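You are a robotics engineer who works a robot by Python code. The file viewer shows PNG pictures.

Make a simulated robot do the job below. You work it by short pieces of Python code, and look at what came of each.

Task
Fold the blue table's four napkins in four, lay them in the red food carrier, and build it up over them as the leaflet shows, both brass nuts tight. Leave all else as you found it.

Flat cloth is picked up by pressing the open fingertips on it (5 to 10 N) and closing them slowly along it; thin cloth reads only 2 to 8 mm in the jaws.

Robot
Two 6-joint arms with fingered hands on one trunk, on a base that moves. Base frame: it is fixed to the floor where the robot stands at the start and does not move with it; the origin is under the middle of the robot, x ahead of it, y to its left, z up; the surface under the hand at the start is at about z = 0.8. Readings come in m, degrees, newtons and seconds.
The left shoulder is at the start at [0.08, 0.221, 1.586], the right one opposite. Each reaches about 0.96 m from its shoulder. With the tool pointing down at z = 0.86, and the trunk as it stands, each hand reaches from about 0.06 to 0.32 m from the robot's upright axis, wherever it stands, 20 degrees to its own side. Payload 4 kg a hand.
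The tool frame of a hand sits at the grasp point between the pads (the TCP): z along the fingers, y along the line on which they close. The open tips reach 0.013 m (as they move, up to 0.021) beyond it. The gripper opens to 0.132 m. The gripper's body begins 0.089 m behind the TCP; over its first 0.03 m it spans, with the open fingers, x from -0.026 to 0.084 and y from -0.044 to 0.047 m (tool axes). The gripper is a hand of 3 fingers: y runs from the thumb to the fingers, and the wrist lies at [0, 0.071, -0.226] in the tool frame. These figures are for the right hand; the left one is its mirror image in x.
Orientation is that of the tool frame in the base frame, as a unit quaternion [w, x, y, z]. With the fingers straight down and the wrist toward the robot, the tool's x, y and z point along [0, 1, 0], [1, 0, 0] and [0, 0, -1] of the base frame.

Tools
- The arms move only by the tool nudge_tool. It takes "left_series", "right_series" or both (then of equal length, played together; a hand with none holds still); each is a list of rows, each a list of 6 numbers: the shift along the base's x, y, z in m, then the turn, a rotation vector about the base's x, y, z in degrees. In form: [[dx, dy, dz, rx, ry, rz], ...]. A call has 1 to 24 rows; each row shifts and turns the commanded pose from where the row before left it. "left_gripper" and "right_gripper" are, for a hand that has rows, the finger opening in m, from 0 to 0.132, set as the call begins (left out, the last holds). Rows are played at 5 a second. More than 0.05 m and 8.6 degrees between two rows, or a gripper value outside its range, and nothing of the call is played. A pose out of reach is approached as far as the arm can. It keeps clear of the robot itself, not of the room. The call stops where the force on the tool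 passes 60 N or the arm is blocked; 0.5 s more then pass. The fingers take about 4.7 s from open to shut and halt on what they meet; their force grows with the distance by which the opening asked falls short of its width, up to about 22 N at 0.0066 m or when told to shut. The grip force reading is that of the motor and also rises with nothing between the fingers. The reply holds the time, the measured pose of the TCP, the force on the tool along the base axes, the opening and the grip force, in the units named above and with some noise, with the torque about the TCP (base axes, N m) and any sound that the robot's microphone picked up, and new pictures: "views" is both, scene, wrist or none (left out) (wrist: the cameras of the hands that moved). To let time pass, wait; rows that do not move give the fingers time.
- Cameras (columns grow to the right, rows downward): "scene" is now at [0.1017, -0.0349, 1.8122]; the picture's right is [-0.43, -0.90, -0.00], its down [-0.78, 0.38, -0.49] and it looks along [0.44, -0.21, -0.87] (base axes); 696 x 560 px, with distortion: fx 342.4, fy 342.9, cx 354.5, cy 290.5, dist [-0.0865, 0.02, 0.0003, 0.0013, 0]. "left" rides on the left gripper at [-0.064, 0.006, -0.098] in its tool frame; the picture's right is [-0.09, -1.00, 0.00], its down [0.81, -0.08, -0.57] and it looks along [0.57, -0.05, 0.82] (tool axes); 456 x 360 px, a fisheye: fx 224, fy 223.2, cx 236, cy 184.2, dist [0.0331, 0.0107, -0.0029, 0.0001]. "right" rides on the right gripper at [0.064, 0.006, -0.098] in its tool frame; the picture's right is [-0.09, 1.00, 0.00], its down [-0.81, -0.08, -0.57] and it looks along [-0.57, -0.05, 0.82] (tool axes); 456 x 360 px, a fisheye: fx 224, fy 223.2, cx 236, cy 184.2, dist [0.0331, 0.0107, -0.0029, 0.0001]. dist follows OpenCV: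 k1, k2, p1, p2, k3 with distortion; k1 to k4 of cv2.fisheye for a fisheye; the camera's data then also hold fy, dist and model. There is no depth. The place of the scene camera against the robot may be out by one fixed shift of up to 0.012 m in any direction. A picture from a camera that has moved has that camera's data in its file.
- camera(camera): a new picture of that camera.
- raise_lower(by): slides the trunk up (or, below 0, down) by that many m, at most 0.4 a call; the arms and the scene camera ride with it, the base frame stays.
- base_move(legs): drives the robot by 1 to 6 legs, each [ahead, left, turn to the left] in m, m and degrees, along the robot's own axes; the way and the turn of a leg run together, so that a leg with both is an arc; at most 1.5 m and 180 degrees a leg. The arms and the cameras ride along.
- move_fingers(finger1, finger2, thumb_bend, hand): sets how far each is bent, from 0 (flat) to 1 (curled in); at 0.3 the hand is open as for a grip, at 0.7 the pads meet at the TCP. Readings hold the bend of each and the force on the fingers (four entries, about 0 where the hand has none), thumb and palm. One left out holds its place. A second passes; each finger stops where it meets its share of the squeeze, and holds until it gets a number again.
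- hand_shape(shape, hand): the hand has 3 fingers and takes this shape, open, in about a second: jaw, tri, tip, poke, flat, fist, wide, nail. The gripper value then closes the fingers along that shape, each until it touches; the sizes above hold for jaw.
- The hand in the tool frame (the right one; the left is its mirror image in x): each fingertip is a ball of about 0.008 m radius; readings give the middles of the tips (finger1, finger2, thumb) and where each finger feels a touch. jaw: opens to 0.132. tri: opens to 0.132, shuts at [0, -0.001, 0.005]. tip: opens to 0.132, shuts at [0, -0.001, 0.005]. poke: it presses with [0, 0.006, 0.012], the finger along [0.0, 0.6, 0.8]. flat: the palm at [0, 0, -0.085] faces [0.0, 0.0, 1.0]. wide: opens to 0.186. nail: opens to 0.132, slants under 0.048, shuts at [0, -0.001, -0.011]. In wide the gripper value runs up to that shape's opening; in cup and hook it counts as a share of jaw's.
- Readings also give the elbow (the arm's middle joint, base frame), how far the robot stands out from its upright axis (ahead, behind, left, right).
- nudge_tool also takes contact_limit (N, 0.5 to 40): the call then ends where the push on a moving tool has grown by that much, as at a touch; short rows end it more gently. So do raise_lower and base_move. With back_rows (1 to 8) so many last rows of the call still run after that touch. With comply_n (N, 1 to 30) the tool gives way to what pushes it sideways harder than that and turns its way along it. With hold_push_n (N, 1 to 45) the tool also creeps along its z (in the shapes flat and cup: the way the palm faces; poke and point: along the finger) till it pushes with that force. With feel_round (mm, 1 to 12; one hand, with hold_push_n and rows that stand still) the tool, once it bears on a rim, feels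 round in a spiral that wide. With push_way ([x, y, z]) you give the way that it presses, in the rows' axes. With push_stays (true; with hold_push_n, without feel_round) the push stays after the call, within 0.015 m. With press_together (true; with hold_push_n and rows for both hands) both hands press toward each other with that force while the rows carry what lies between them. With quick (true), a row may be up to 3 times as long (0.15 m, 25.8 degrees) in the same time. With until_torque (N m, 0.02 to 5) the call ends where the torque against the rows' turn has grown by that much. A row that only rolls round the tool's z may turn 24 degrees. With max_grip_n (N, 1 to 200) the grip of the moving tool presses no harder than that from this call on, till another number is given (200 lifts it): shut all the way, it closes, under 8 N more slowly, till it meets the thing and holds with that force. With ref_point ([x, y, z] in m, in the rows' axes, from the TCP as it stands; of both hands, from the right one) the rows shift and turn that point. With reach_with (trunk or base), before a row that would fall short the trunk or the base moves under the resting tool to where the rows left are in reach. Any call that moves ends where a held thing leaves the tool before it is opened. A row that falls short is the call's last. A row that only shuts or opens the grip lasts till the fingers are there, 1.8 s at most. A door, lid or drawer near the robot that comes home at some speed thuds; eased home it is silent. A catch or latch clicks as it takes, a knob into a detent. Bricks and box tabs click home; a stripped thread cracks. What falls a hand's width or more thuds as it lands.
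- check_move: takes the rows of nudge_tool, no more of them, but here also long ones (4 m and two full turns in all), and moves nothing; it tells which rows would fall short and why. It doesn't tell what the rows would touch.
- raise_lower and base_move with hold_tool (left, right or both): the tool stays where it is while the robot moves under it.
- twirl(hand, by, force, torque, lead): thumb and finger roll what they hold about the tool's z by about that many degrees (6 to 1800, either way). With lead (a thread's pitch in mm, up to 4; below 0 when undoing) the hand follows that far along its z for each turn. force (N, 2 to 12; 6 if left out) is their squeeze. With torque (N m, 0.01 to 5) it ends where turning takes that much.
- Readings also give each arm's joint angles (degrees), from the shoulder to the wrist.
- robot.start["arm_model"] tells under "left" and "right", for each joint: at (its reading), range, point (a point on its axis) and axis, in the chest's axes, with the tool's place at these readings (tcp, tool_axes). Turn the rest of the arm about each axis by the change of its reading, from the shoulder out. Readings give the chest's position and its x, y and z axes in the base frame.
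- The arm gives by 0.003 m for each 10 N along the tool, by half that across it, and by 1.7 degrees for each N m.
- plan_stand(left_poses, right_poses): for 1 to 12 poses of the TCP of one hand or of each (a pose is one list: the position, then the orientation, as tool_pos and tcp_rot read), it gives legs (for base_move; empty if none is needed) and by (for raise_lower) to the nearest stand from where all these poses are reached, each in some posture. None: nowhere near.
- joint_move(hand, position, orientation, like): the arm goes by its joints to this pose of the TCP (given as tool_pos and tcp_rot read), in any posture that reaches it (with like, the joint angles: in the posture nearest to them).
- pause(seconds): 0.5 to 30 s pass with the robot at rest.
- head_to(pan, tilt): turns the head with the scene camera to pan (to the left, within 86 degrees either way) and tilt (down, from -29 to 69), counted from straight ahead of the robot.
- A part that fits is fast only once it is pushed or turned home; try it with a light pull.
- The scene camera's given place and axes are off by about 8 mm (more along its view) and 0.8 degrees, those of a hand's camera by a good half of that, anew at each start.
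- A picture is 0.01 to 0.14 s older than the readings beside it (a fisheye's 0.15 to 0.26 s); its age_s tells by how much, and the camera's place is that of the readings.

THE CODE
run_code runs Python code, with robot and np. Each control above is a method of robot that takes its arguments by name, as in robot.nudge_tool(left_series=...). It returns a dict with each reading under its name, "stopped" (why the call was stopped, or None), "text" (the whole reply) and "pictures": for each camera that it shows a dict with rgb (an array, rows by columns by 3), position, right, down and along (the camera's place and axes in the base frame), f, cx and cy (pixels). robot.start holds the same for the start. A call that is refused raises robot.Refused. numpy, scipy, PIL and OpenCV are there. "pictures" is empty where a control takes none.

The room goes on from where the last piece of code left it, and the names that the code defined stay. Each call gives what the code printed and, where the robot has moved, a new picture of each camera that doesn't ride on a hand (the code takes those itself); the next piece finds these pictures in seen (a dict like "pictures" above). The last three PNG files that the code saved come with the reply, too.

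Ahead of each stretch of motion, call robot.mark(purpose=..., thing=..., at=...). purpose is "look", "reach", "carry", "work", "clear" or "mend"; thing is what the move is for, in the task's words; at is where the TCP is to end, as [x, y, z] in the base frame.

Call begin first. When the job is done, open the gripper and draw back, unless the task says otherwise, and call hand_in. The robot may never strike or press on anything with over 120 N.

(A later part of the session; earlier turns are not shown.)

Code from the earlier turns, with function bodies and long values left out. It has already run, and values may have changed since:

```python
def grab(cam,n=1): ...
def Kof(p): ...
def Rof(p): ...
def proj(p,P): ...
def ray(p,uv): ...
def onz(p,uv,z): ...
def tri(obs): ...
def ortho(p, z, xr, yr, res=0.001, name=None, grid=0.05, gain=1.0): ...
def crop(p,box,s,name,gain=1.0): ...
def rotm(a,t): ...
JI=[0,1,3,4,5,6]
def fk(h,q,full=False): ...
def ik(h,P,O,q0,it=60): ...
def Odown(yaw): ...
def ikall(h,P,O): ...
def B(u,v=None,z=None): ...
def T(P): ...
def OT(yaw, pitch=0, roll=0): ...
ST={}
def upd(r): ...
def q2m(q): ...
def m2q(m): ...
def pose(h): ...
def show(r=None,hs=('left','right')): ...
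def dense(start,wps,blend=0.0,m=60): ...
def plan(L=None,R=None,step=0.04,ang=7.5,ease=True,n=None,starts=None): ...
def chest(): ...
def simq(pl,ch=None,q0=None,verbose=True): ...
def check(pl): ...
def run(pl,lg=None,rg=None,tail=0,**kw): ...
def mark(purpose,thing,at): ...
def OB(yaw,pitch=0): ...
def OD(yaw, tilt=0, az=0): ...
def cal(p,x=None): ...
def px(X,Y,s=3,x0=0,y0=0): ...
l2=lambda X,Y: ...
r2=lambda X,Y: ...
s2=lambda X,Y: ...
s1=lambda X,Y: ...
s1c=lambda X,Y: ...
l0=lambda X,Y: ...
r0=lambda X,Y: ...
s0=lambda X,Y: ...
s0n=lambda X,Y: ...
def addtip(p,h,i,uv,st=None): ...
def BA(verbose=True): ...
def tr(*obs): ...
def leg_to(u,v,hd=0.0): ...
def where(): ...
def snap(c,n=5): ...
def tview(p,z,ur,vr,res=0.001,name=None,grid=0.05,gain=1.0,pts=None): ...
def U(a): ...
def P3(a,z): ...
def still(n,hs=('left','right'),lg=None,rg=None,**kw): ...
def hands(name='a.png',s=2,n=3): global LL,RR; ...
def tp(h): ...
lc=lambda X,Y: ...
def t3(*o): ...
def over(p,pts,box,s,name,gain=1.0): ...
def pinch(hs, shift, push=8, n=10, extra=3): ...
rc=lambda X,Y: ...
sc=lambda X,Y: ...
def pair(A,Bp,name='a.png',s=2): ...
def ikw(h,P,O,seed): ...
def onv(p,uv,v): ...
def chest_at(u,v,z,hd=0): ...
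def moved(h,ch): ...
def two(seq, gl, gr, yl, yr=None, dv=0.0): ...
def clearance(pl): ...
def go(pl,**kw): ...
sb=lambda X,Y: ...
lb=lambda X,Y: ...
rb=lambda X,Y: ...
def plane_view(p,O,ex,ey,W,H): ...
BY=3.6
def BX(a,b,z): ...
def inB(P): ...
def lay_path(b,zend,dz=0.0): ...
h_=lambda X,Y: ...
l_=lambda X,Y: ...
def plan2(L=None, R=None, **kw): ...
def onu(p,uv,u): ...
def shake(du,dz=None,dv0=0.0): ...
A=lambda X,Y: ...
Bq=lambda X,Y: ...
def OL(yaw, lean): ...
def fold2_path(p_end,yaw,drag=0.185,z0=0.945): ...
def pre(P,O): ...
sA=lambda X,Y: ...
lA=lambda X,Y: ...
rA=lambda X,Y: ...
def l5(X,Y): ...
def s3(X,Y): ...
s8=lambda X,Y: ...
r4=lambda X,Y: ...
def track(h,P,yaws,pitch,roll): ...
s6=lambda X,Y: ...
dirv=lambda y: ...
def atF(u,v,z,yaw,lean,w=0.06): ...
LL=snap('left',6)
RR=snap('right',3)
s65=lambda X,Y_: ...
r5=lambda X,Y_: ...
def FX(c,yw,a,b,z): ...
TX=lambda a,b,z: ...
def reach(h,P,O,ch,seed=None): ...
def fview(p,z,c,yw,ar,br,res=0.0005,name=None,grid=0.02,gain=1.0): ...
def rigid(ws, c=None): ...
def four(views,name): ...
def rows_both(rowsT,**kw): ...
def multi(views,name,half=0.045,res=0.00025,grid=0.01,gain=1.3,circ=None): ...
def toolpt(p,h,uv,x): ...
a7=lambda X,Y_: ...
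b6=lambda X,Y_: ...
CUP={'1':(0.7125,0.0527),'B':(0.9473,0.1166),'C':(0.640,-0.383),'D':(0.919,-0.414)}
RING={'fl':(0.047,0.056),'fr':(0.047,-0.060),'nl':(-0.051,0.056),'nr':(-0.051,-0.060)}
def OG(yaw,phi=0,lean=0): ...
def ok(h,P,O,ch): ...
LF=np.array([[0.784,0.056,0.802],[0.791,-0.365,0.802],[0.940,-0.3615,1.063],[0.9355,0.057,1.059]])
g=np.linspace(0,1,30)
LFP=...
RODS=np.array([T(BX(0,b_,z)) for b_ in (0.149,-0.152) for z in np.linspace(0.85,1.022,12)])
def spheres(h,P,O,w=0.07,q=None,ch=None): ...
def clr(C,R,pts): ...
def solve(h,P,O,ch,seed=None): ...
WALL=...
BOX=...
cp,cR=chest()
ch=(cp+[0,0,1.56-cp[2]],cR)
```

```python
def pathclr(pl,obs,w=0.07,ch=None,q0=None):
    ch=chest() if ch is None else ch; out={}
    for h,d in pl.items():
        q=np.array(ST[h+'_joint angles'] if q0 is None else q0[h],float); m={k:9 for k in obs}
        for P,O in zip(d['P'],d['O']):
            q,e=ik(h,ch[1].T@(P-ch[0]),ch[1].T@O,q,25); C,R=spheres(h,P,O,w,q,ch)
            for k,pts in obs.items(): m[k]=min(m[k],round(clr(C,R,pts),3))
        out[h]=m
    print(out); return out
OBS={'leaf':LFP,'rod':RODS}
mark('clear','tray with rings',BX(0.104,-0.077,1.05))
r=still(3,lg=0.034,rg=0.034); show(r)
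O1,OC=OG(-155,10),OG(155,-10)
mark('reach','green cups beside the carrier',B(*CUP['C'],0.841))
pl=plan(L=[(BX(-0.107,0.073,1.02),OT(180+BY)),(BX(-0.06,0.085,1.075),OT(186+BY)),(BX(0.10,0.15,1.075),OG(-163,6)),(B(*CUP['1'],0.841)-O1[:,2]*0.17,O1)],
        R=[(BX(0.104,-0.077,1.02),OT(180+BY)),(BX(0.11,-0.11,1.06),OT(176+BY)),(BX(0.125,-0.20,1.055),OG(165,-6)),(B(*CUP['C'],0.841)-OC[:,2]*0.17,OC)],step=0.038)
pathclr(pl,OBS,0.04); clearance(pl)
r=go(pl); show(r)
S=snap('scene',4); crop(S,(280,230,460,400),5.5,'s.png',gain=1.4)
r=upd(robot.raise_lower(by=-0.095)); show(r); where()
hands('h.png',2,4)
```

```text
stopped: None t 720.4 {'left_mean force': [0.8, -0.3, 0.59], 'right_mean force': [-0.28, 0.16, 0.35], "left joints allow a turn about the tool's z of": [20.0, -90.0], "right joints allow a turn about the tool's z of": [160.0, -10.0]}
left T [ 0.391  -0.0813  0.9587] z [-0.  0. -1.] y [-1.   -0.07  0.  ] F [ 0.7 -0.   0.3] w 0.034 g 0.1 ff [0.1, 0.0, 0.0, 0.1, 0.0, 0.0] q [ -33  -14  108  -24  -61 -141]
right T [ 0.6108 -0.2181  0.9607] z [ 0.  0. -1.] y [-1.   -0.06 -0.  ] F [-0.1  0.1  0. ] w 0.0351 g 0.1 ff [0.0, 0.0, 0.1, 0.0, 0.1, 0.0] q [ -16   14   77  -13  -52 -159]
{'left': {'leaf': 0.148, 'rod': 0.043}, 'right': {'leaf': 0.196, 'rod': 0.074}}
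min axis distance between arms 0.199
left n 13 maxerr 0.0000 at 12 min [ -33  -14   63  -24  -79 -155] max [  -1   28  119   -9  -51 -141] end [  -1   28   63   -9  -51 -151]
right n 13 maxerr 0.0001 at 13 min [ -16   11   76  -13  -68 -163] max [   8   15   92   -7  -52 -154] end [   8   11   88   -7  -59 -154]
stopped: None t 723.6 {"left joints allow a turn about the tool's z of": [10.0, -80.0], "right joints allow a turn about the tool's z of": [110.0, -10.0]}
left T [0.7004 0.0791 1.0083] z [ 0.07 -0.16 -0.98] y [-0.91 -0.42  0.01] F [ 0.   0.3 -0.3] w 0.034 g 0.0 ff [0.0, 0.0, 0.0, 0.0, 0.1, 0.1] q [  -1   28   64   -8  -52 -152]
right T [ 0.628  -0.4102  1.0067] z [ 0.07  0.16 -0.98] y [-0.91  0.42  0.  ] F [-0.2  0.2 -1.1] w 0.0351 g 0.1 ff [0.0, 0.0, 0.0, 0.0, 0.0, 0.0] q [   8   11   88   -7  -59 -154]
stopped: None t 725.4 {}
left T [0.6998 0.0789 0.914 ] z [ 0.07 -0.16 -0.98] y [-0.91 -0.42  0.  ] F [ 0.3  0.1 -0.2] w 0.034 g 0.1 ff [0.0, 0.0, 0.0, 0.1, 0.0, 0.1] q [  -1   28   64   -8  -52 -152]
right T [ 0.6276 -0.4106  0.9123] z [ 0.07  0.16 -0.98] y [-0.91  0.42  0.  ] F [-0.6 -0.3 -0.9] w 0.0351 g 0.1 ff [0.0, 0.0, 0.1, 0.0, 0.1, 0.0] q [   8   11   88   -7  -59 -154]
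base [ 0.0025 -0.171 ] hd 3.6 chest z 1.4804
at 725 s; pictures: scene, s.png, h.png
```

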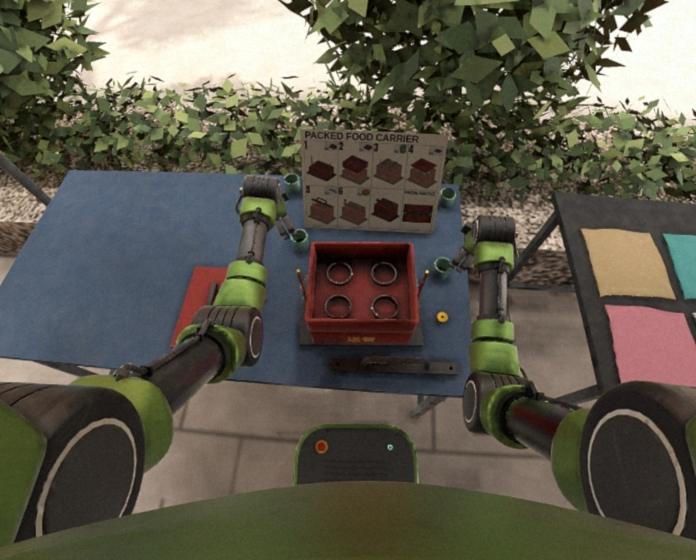

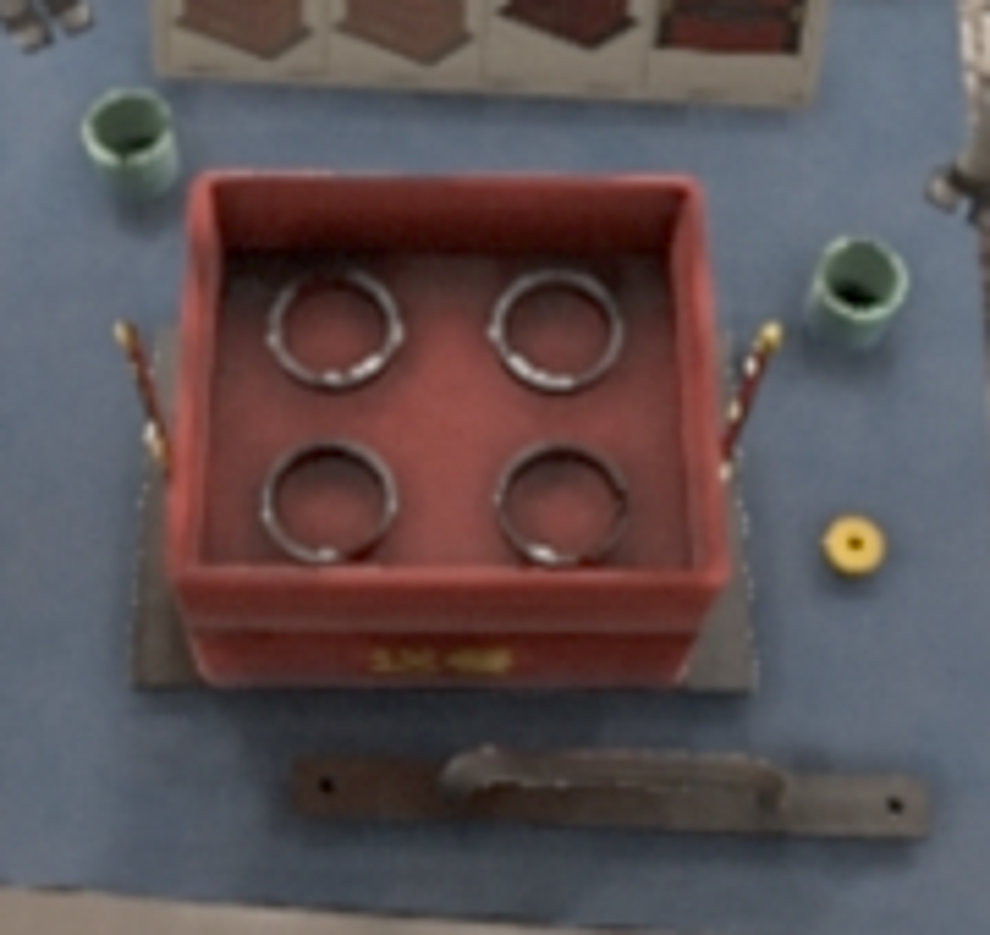

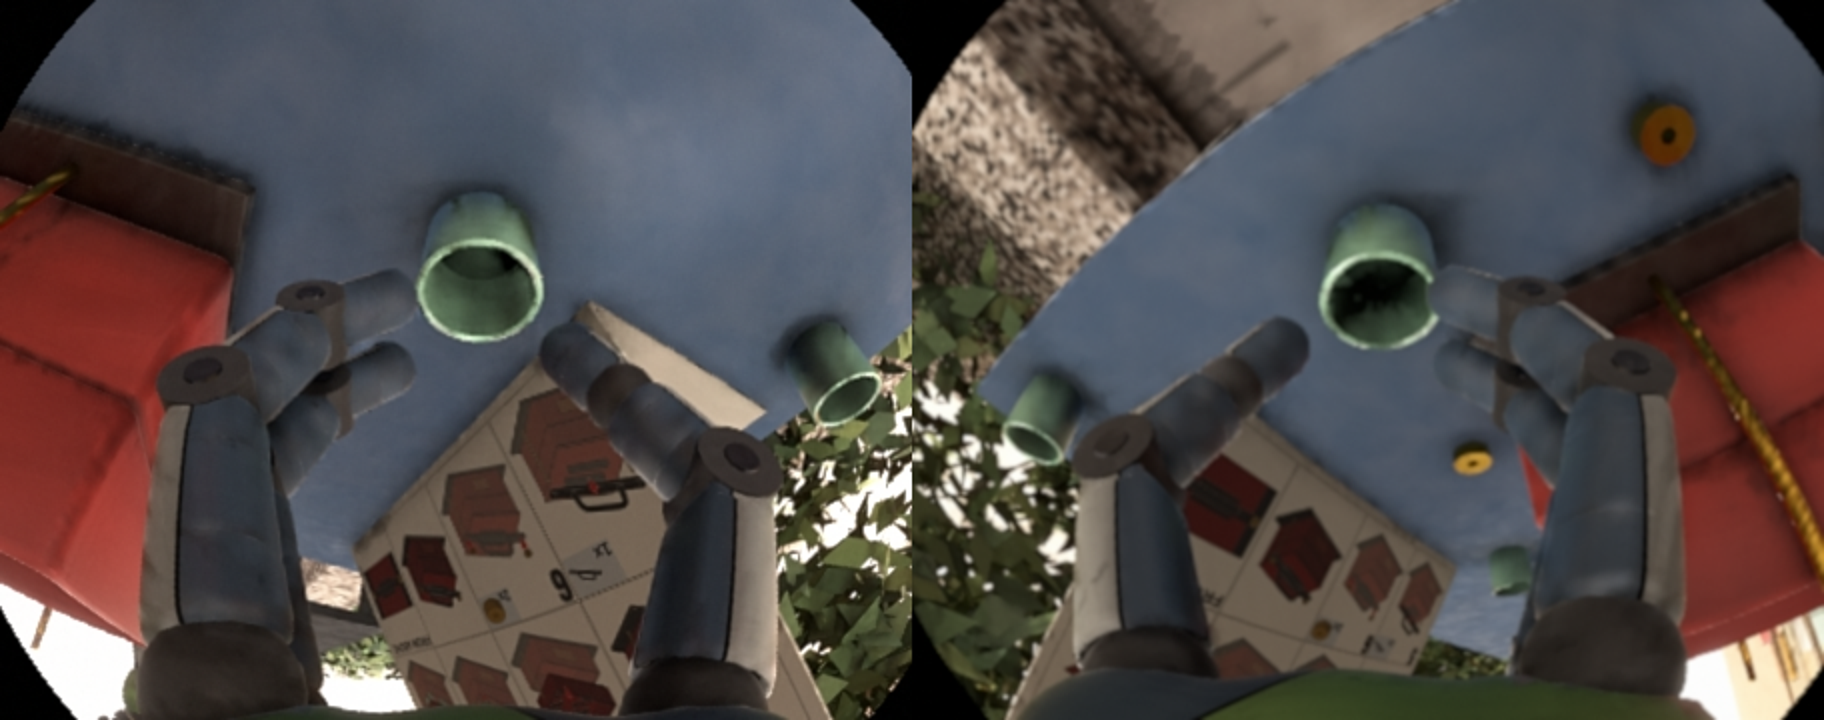

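```python
SF=S; SG=snap('scene',8); LK=snap('left',6); RK=snap('right',6)
multi([(LK,CUP['1'],0.85),(RK,CUP['C'],0.85),(LK,CUP['B'],0.85),(RK,CUP['D'],0.85),(SG,CUP['1'],0.85),(SG,CUP['C'],0.85),(SG,CUP['B'],0.85),(SG,CUP['D'],0.85)],'a.png',circ=(0.0255,),half=0.04,res=0.0002)
```

```text
at 725 s; pictures: a.png
```

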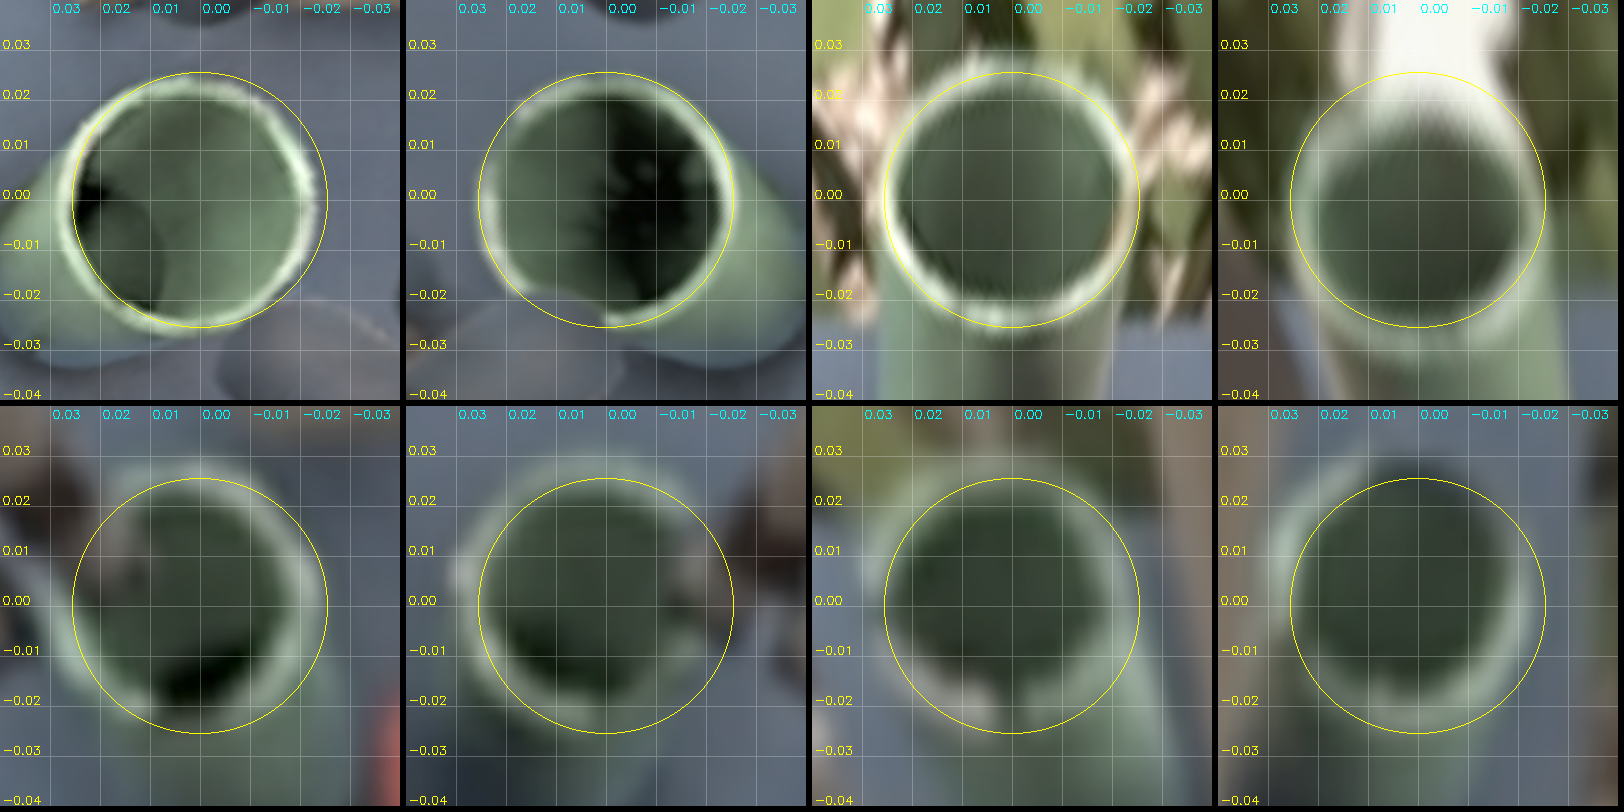

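```python
CUP['1']=(0.7115,0.0548); CUP['C']=(0.640,-0.3835)
def cuppose(c,O,z=0.836): return B(c[0],c[1],z)-O[:,2]*0.005
PL,PR=cuppose(CUP['1'],O1),cuppose(CUP['C'],OC)
def join(*pls):
    out={}
    for h in pls[0]:
        out[h]=dict(rows=sum([p[h]['rows'] for p in pls],[]),P=np.vstack([pls[0][h]['P']]+[p[h]['P'][1:] for p in pls[1:]]),O=np.vstack([pls[0][h]['O']]+[p[h]['O'][1:] for p in pls[1:]]))
    return out
a=plan(L=[(PL+[0,0,0.036],O1)],R=[(PR+[0,0,0.036],OC)],n=7,ease=False)
b_=plan(L=[(PL,O1)],R=[(PR,OC)],n=3,starts={'left':(PL+[0,0,0.036],O1),'right':(PR+[0,0,0.036],OC)})
pl=join(a,b_); r=go(pl,lg=0.07,rg=0.07,tail=1); show(r)
hands('h0.png',2,1)
r=still(4,lg=0,rg=0,max_grip_n=10); show(r); print(ST['left_touch'],ST['right_touch'])
hands('h.png',2,3)
```

```text
left n 10 maxerr 0.0002 at 7 min [  -3   28   40  -15  -51 -151] max [  -1   34   64   -9  -35 -143] end [  -3   34   40  -15  -35 -143]
right n 10 maxerr 0.0002 at 10 min [   4   11   73  -11  -58 -154] max [   8   13   88   -7  -46 -147] end [   4   13   73  -11  -46 -147]
stopped: None t 727.8 {"left joints allow a turn about the tool's z of": [10.0, -40.0], "right joints allow a turn about the tool's z of": [140.0, -10.0]}
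left T [0.7118 0.0552 0.8406] z [ 0.08 -0.16 -0.98] y [-0.91 -0.42 -0.  ] F [0.  0.4 0.1] w 0.0699 g 0.2 ff [0.1, 0.0, 0.0, 0.0, 0.0, 0.0] q [  -3   34   42  -14  -35 -143]
right T [ 0.6403 -0.3838  0.8411] z [ 0.08  0.16 -0.98] y [-0.9   0.43 -0.  ] F [-0.5 -0.2 -0.2] w 0.0686 g 0.0 ff [0.0, 0.0, 0.1, 0.0, 0.1, 0.1] q [   4   13   74  -12  -46 -147]
stopped: None t 729.9 {'left_mean force': [0.2, 0.68, 0.13], 'left_touch': [[-0.009, 0.0265, 0.0059], [0.009, 0.0236, 0.0045], [0.0, -0.024, 0.0039]], 'right_mean force': [-0.53, 0.13, -0.19], 'right_touch': [[0.0099, 0.0235, 0.0059], [-0.0105, 0.0245, 0.0053], [-0.001, -0.0238, 0.0039]], "left joints allow a turn about the tool's z of": [10.0, -40.0], "right joints allow a turn about the tool's z of": [140.0, -10.0]}
left T [0.7116 0.0552 0.8404] z [ 0.08 -0.16 -0.98] y [-0.91 -0.42 -0.  ] F [-0.1  0.8  0.3] w 0.044 g 9.7 ff [4.9, 4.6, 0.0, 0.0, 9.5, 0.0] q [  -3   34   41  -14  -35 -143]
right T [ 0.6401 -0.3839  0.8409] z [ 0.08  0.16 -0.98] y [-0.9   0.43 -0.  ] F [-0.4  0.1 -0.2] w 0.0443 g 9.9 ff [4.0, 5.0, 0.0, 0.0, 9.0, 0.0] q [   4   13   74  -12  -46 -147]
[[-0.009, 0.0265, 0.0059], [0.009, 0.0236, 0.0045], [0.0, -0.024, 0.0039]] [[0.0099, 0.0235, 0.0059], [-0.0105, 0.0245, 0.0053], [-0.001, -0.0238, 0.0039]]
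at 730 s; pictures: scene, h0.png, h.png
```

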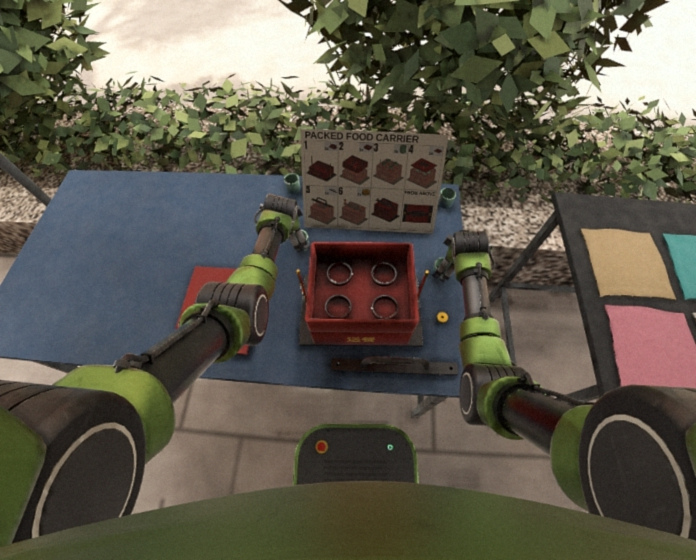

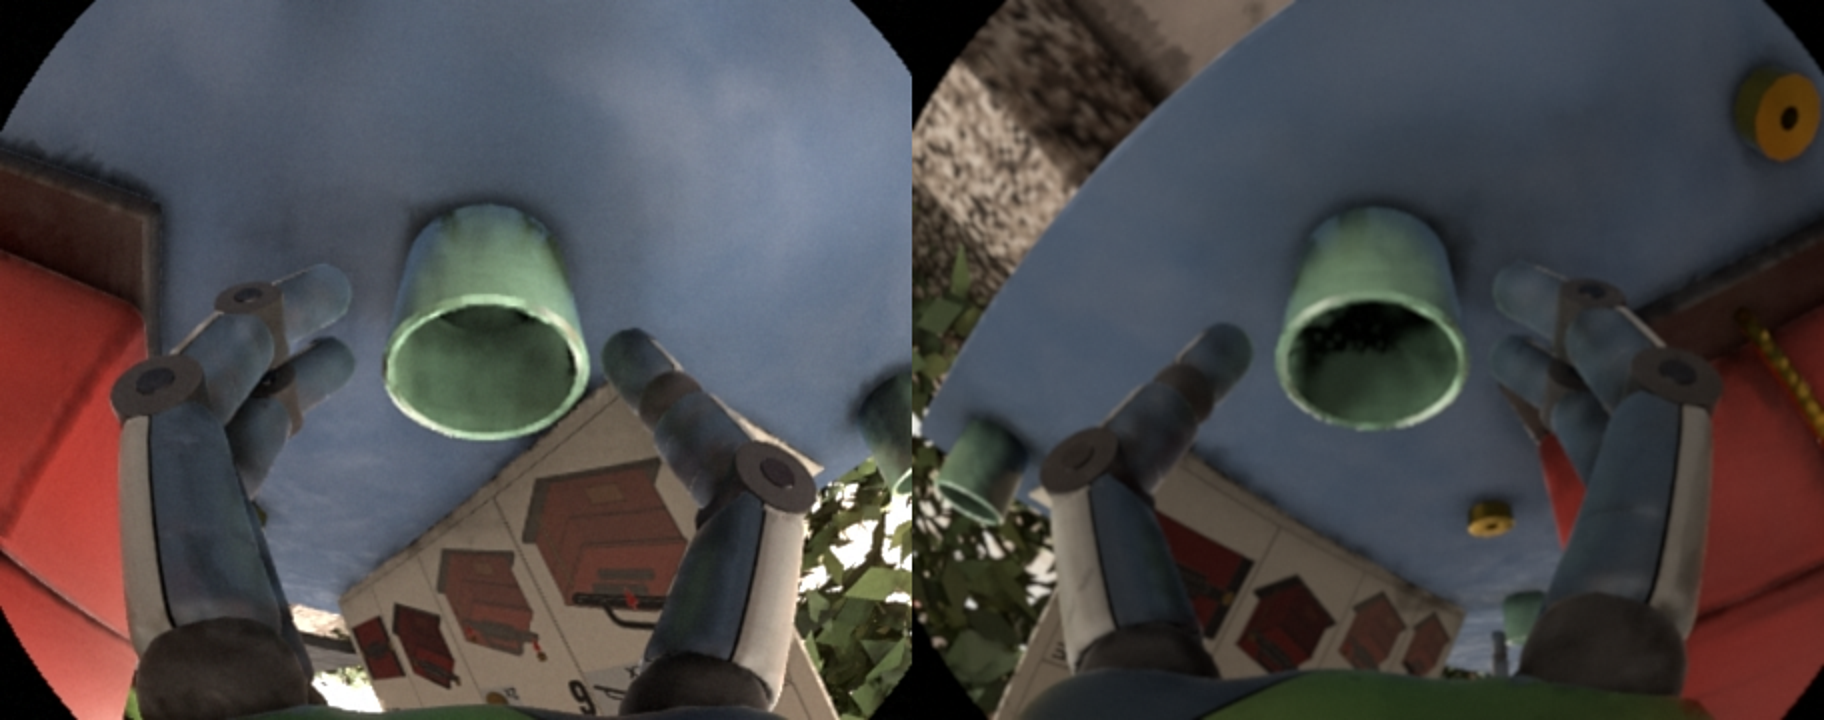

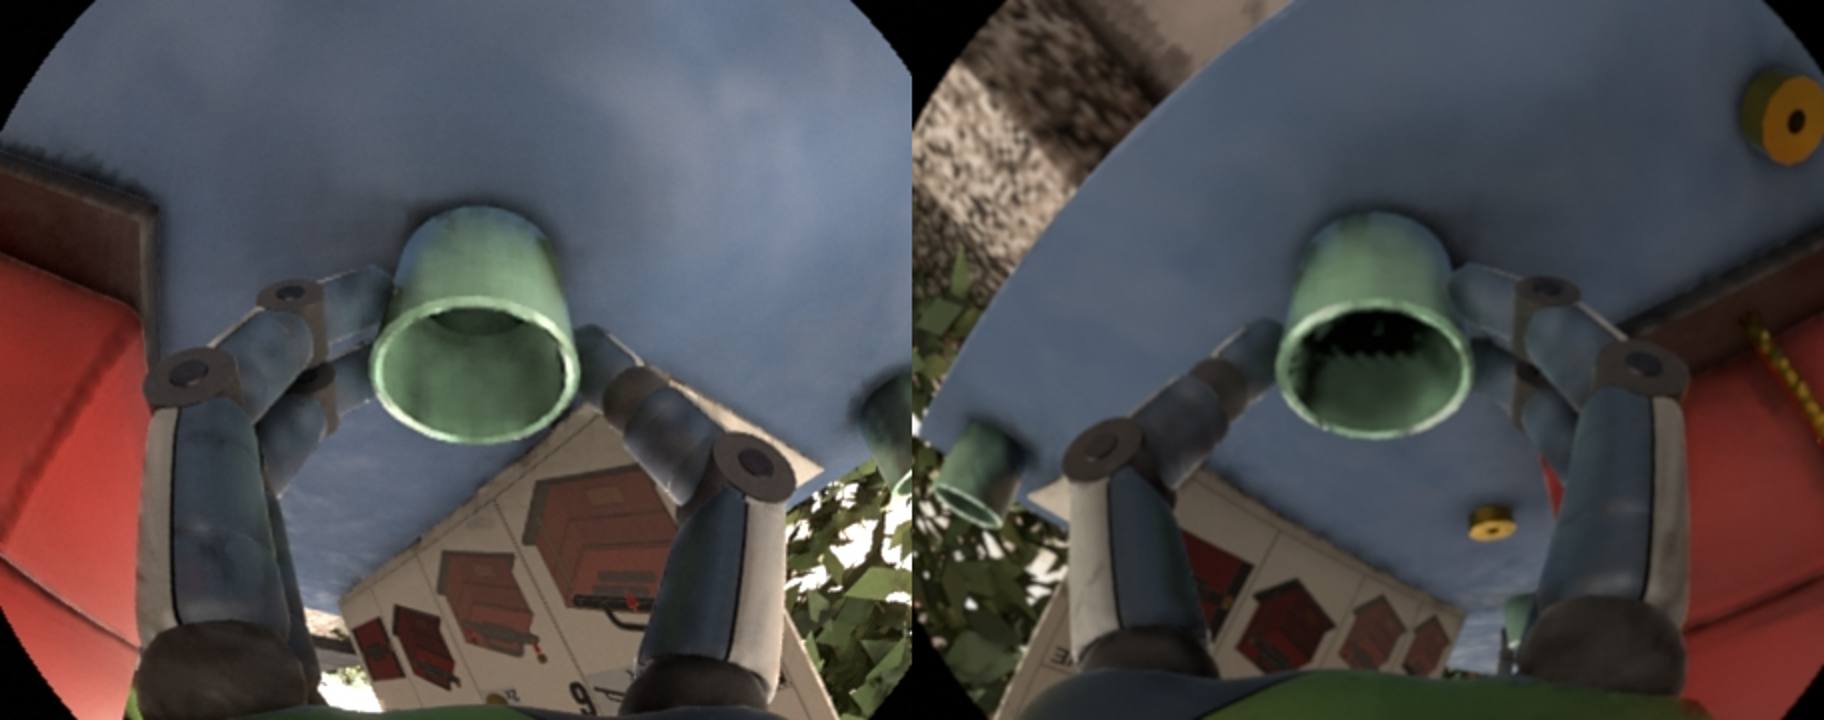

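```python
LK2,RK2=LL,RR
def ringpose(k,O,zc):  # zc: height of the fingertips' middle
    return BX(*RING[k],zc)-O[:,2]*0.005
ONL,ONR=OG(-112+BY,10),OG(112+BY,-10)
mark('carry','green cup into the near left ring',ringpose('nl',ONL,0.948))
r=upd(robot.raise_lower(by=0.08)); print(r['stopped'])
pl=plan(L=[(BX(0.205,0.17,1.01),OG(-148,10)),(BX(0.14,0.105,1.048),OG(-132,10)),(BX(0.03,0.06,1.045),OG(-116,10)),(ringpose('nl',ONL,1.02),ONL),(ringpose('nl',ONL,0.98),ONL)],
        R=[(B(0.64,-0.385,0.95),OG(154,-10)),(B(0.64,-0.385,0.98),OG(152,-10)),(B(0.64,-0.385,1.01),OG(150,-10)),(B(0.638,-0.38,1.035),OG(148,-10)),(B(0.635,-0.375,1.048),OG(146,-10))],step=0.032)
pathclr(pl,{**OBS,'box':BOX},0.05); clearance(pl)
r=go(pl,tail=1); show(r)
hands('h.png',2,4)
multi([(LL,T(BX(*RING['nl'],0))[:2],0.930),(LL,T(BX(*RING['nl'],0))[:2],0.9455),(LL,T(BX(*RING['nl'],0))[:2],0.994)],'a.png',circ=(0.025,0.0295,0.0325),res=0.0002,gain=1.5)
```

```text
None
{'left': {'leaf': 0.086, 'rod': 0.046, 'box': 0.024}, 'right': {'leaf': 0.156, 'rod': 0.091, 'box': 0.069}}
min axis distance between arms 0.227
left n 15 maxerr 0.0001 at 2 min [ -37    0   41  -43 -104 -143] max [ -3  34 106 -15 -35 -79] end [ -37    0  100  -42 -100  -79]
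right n 15 maxerr 0.0002 at 2 min [   2   12   73  -17  -70 -147] max [   4   13   95  -11  -46 -140] end [   2   13   95  -17  -70 -140]
stopped: None t 735.5 {'left_touch': [[-0.0088, 0.0258, 0.0065], [0.0092, 0.0243, 0.0047], [0.0004, -0.0239, 0.0049]], 'right_touch': [[0.0085, 0.0238, 0.0063], [-0.011, 0.0244, 0.0053], [-0.0011, -0.024, 0.004]], "left joints allow a turn about the tool's z of": [90.0, -20.0], "right joints allow a turn about the tool's z of": [80.0, -20.0]}
left T [ 0.4476 -0.095   0.9858] z [ 0.17 -0.05 -0.98] y [-0.32 -0.95 -0.  ] F [ 0.6 -0.4 -1.3] w 0.044 g 10.1 ff [4.8, 4.5, 0.0, 0.0, 9.5, 0.1] q [ -37    0  101  -42 -100  -79]
right T [ 0.6352 -0.3745  1.0486] z [ 0.09  0.15 -0.99] y [-0.83  0.56  0.01] F [-0.3  0.8 -1.5] w 0.0443 g 10.1 ff [4.3, 4.8, 0.0, 0.1, 9.0, 0.1] q [   2   13   95  -16  -71 -140]
at 735 s; pictures: scene, h.png, a.png
```

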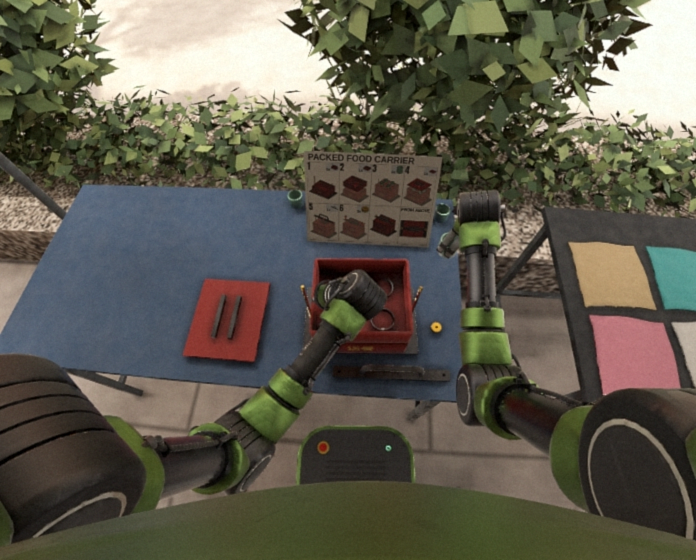

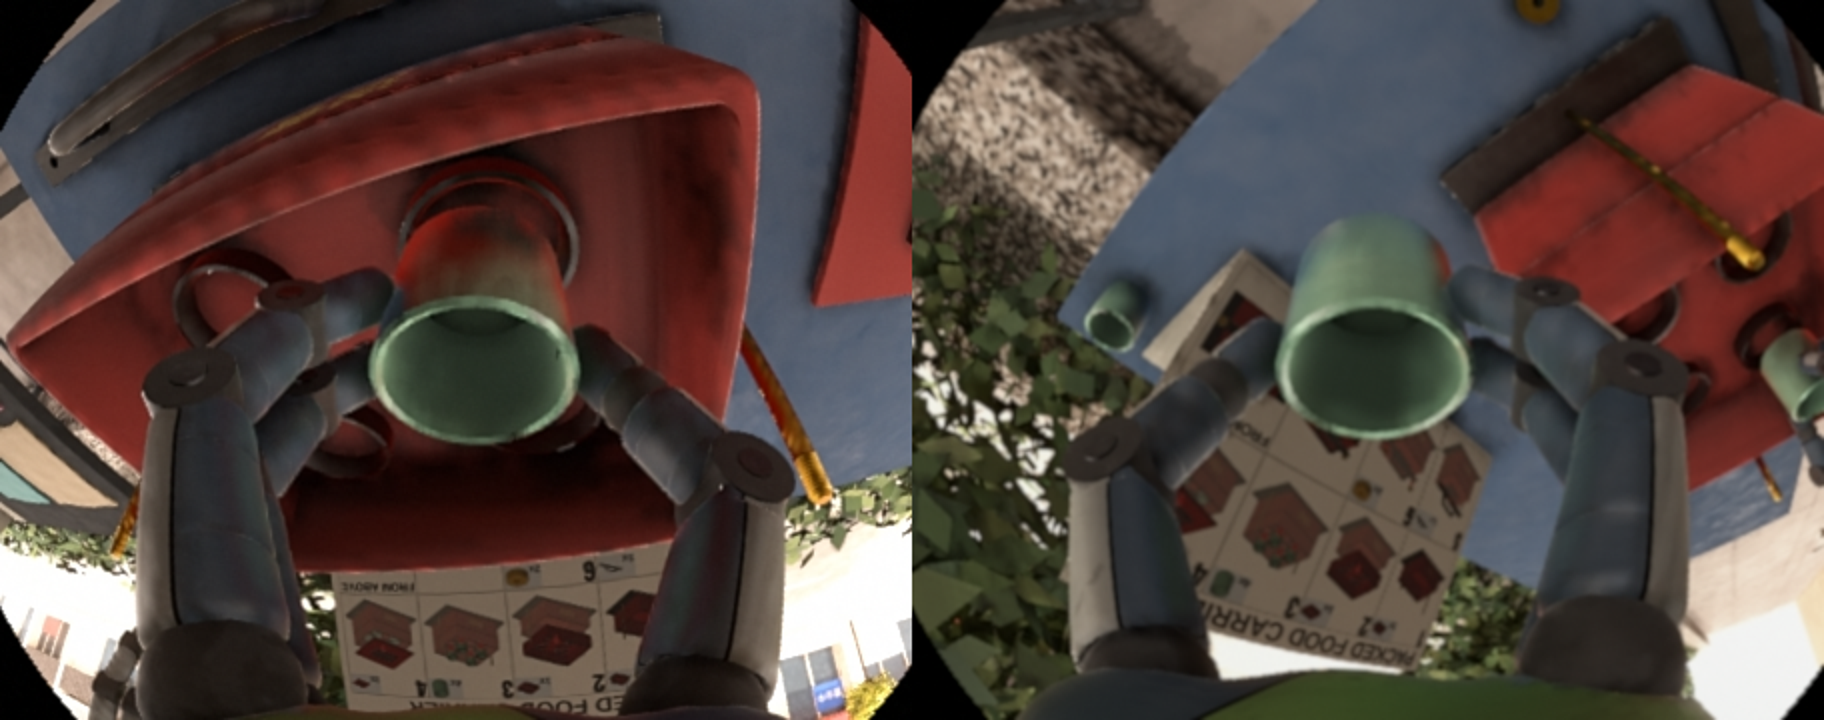

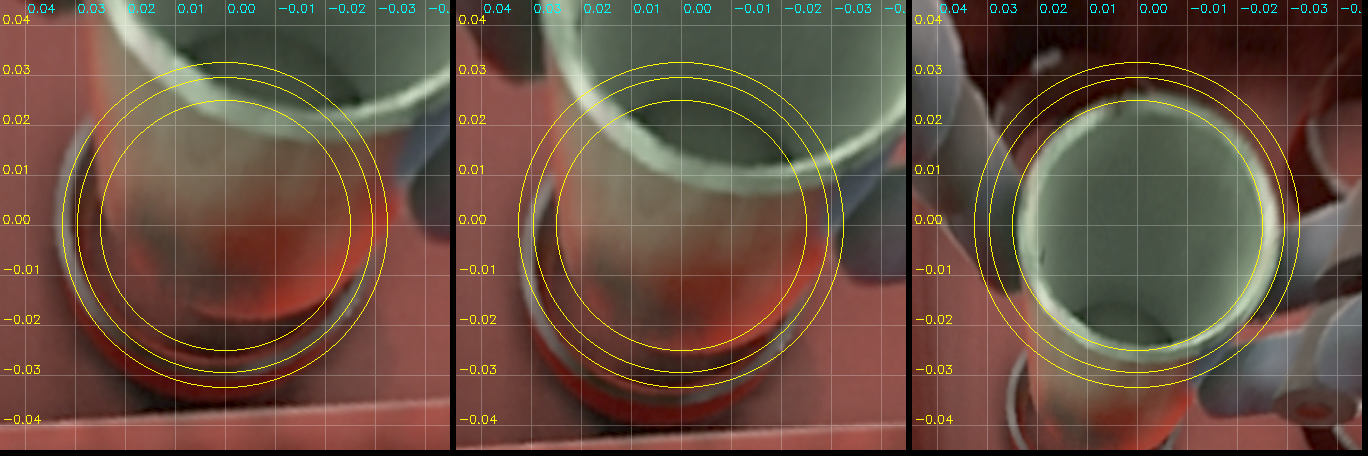

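```python
def rows1(h,rowsT,**kw):
    rows=[list(B(*x[:3]))+[0,0,0] for x in rowsT]
    return upd(robot.nudge_tool(**{h+'_series':rows},**kw))
r=rows1('left',[(0.0015,0.003,-0.006),(0.0005,0.001,-0.006)]+[(0,0,-0.005)]*3+[(0,0,-0.002)]*6,contact_limit=3); show(r,('left',))
hands('h.png',2,2)
```

```text
stopped: stopped in row 8 (left hand): the force on the tool changed by as much as was asked; the commanded pose now lies on the row's line, as far along as the tool got t 737.8 {'left_touch': [[-0.0087, 0.0247, 0.0055], [0.009, 0.0239, 0.0057], [-0.0008, -0.025, 0.0045]], 'right_touch': [[0.009, 0.0234, 0.0059], [-0.0101, 0.0258, 0.0053], [-0.0012, -0.0239, 0.004]], "left joints allow a turn about the tool's z of": [80.0, -30.0], 'stopped in row 8 (left hand)': "the force on the tool changed by as much as was asked; the commanded pose now lies on the row's line, as far along as the tool got"}
left T [ 0.4502 -0.0916  0.9578] z [ 0.17 -0.05 -0.98] y [-0.32 -0.95 -0.  ] F [ 0.5  0.1 -1. ] w 0.044 g 10.2 ff [5.3, 4.9, 0.0, 0.0, 10.4, 0.0] q [-36   0  96 -41 -96 -77]
at 738 s; pictures: scene, h.png
```

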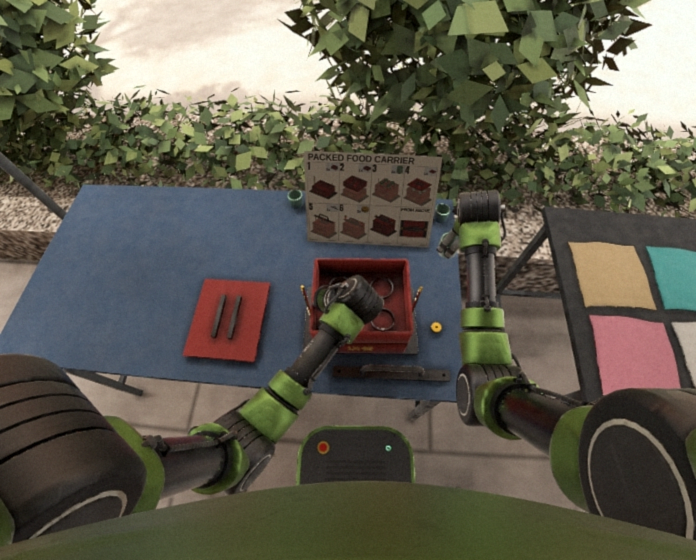

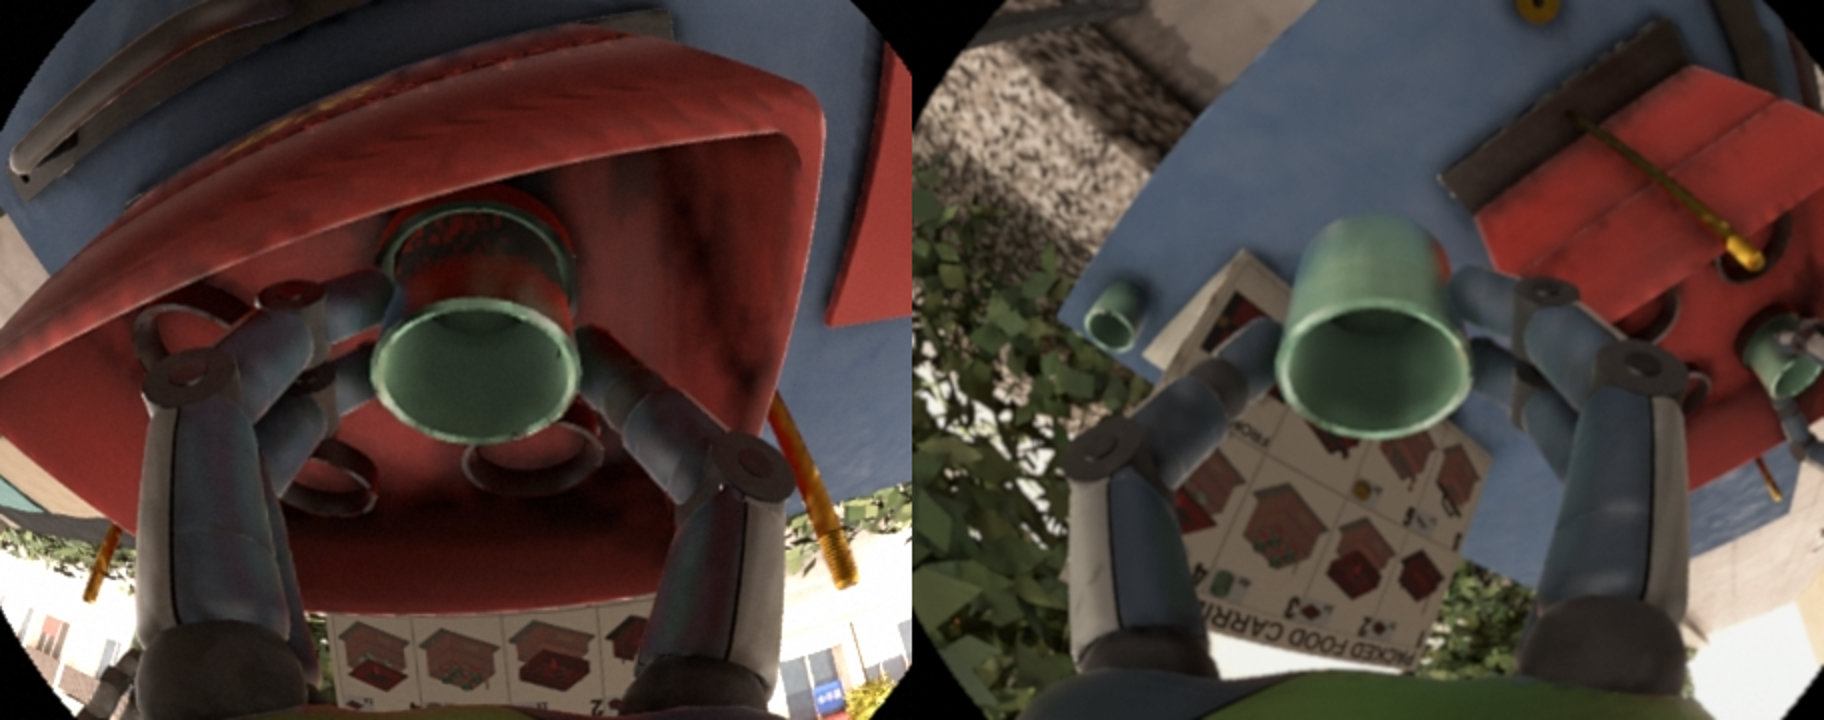

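```python
mark('clear','green cup in the near left ring',BX(0.14,0.22,1.08))
r=rows1('left',[(0,0,-0.0005),(0,0,0),(0,0,0)],left_gripper=0.054); show(r,('left',))
P0=pose('left')[0]
RING['nr']=(-0.050,-0.059)
pl=plan(L=[(P0+[0,0,0.045],ONL),(P0+B(0.02,0.01,0.105),OG(-114,10)),(BX(0.07,0.17,1.08),OG(-132,12)),(BX(0.14,0.24,1.075),OG(-148,16))],step=0.036)
pathclr(pl,{**OBS,'box':BOX},0.056); r=go(pl)
mark('carry','green cup into the near right ring',ringpose('nr',ONR,0.952))
pl=plan(R=[(BX(0.11,-0.14,1.052),OG(134,-10)),(BX(0.03,-0.065,1.047),OG(122,-10)),(ringpose('nr',ONR,1.02),ONR),(ringpose('nr',ONR,0.98),ONR)],step=0.032)
pathclr(pl,{**OBS,'box':BOX},0.05); clearance(pl); r=go(pl,tail=1); show(r)
hands('h.png',2,4)
multi([(RR,T(BX(*RING['nr'],0))[:2],0.930),(RR,T(BX(*RING['nr'],0))[:2],0.9455),(RR,T(BX(*RING['nr'],0))[:2],0.994)],'a.png',circ=(0.025,0.0295,0.0325),res=0.0002,gain=1.7)
```

```text
stopped: None t 739.1 {'left_mean force': [0.29, -0.06, -0.84], 'right_mean force': [0.08, 0.79, -1.64], 'right_touch': [[0.0086, 0.0239, 0.0063], [-0.0103, 0.0255, 0.005], [-0.0014, -0.0239, 0.0038]], "left joints allow a turn about the tool's z of": [80.0, -30.0]}
left T [ 0.4502 -0.0908  0.9574] z [ 0.17 -0.05 -0.98] y [-0.32 -0.95 -0.  ] F [ 0.4  0.2 -0.9] w 0.0529 g 0.0 ff [0.0, 0.0, 0.0, 0.0, 0.0, 0.0] q [-36  -1  96 -41 -96 -77]
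{'left': {'leaf': 0.244, 'rod': 0.041, 'box': 0.016}}
left n 11 maxerr 0.0000 at 10 min [ -36    0   95  -42 -102 -149] max [  4  15 110  -5 -68 -77] end [   4   15   95   -5  -68 -149]
{'right': {'leaf': 0.225, 'rod': 0.045, 'box': 0.025}}
min axis distance between arms 0.261
right n 12 maxerr 0.0000 at 2 min [ -33   -2   95  -42 -102 -140] max [  2  13 108 -16 -71 -82] end [-33  -2 103 -41 -97 -82]
stopped: None t 744.9 {'right_touch': [[0.0092, 0.0244, 0.0058], [-0.0106, 0.0251, 0.0048], [-0.0016, -0.0241, 0.0039]], "right joints allow a turn about the tool's z of": [30.0, -80.0]}
left T [0.6277 0.1005 1.0745] z [ 0.14 -0.23 -0.96] y [-0.85 -0.53  0.  ] F [-0.3  0.9 -1. ] w 0.0529 g 0.0 ff [0.1, 0.0, 0.0, 0.0, 0.0, 0.1] q [   4   15   95   -5  -68 -149]
right T [ 0.4559 -0.2103  0.9851] z [ 0.15  0.08 -0.99] y [-0.44  0.9   0.  ] F [ 0.3  0.3 -1.3] w 0.0443 g 9.8 ff [4.3, 4.7, 0.0, 0.0, 9.0, 0.0] q [-33  -2 103 -41 -98 -82]
at 745 s; pictures: scene, h.png, a.png
```

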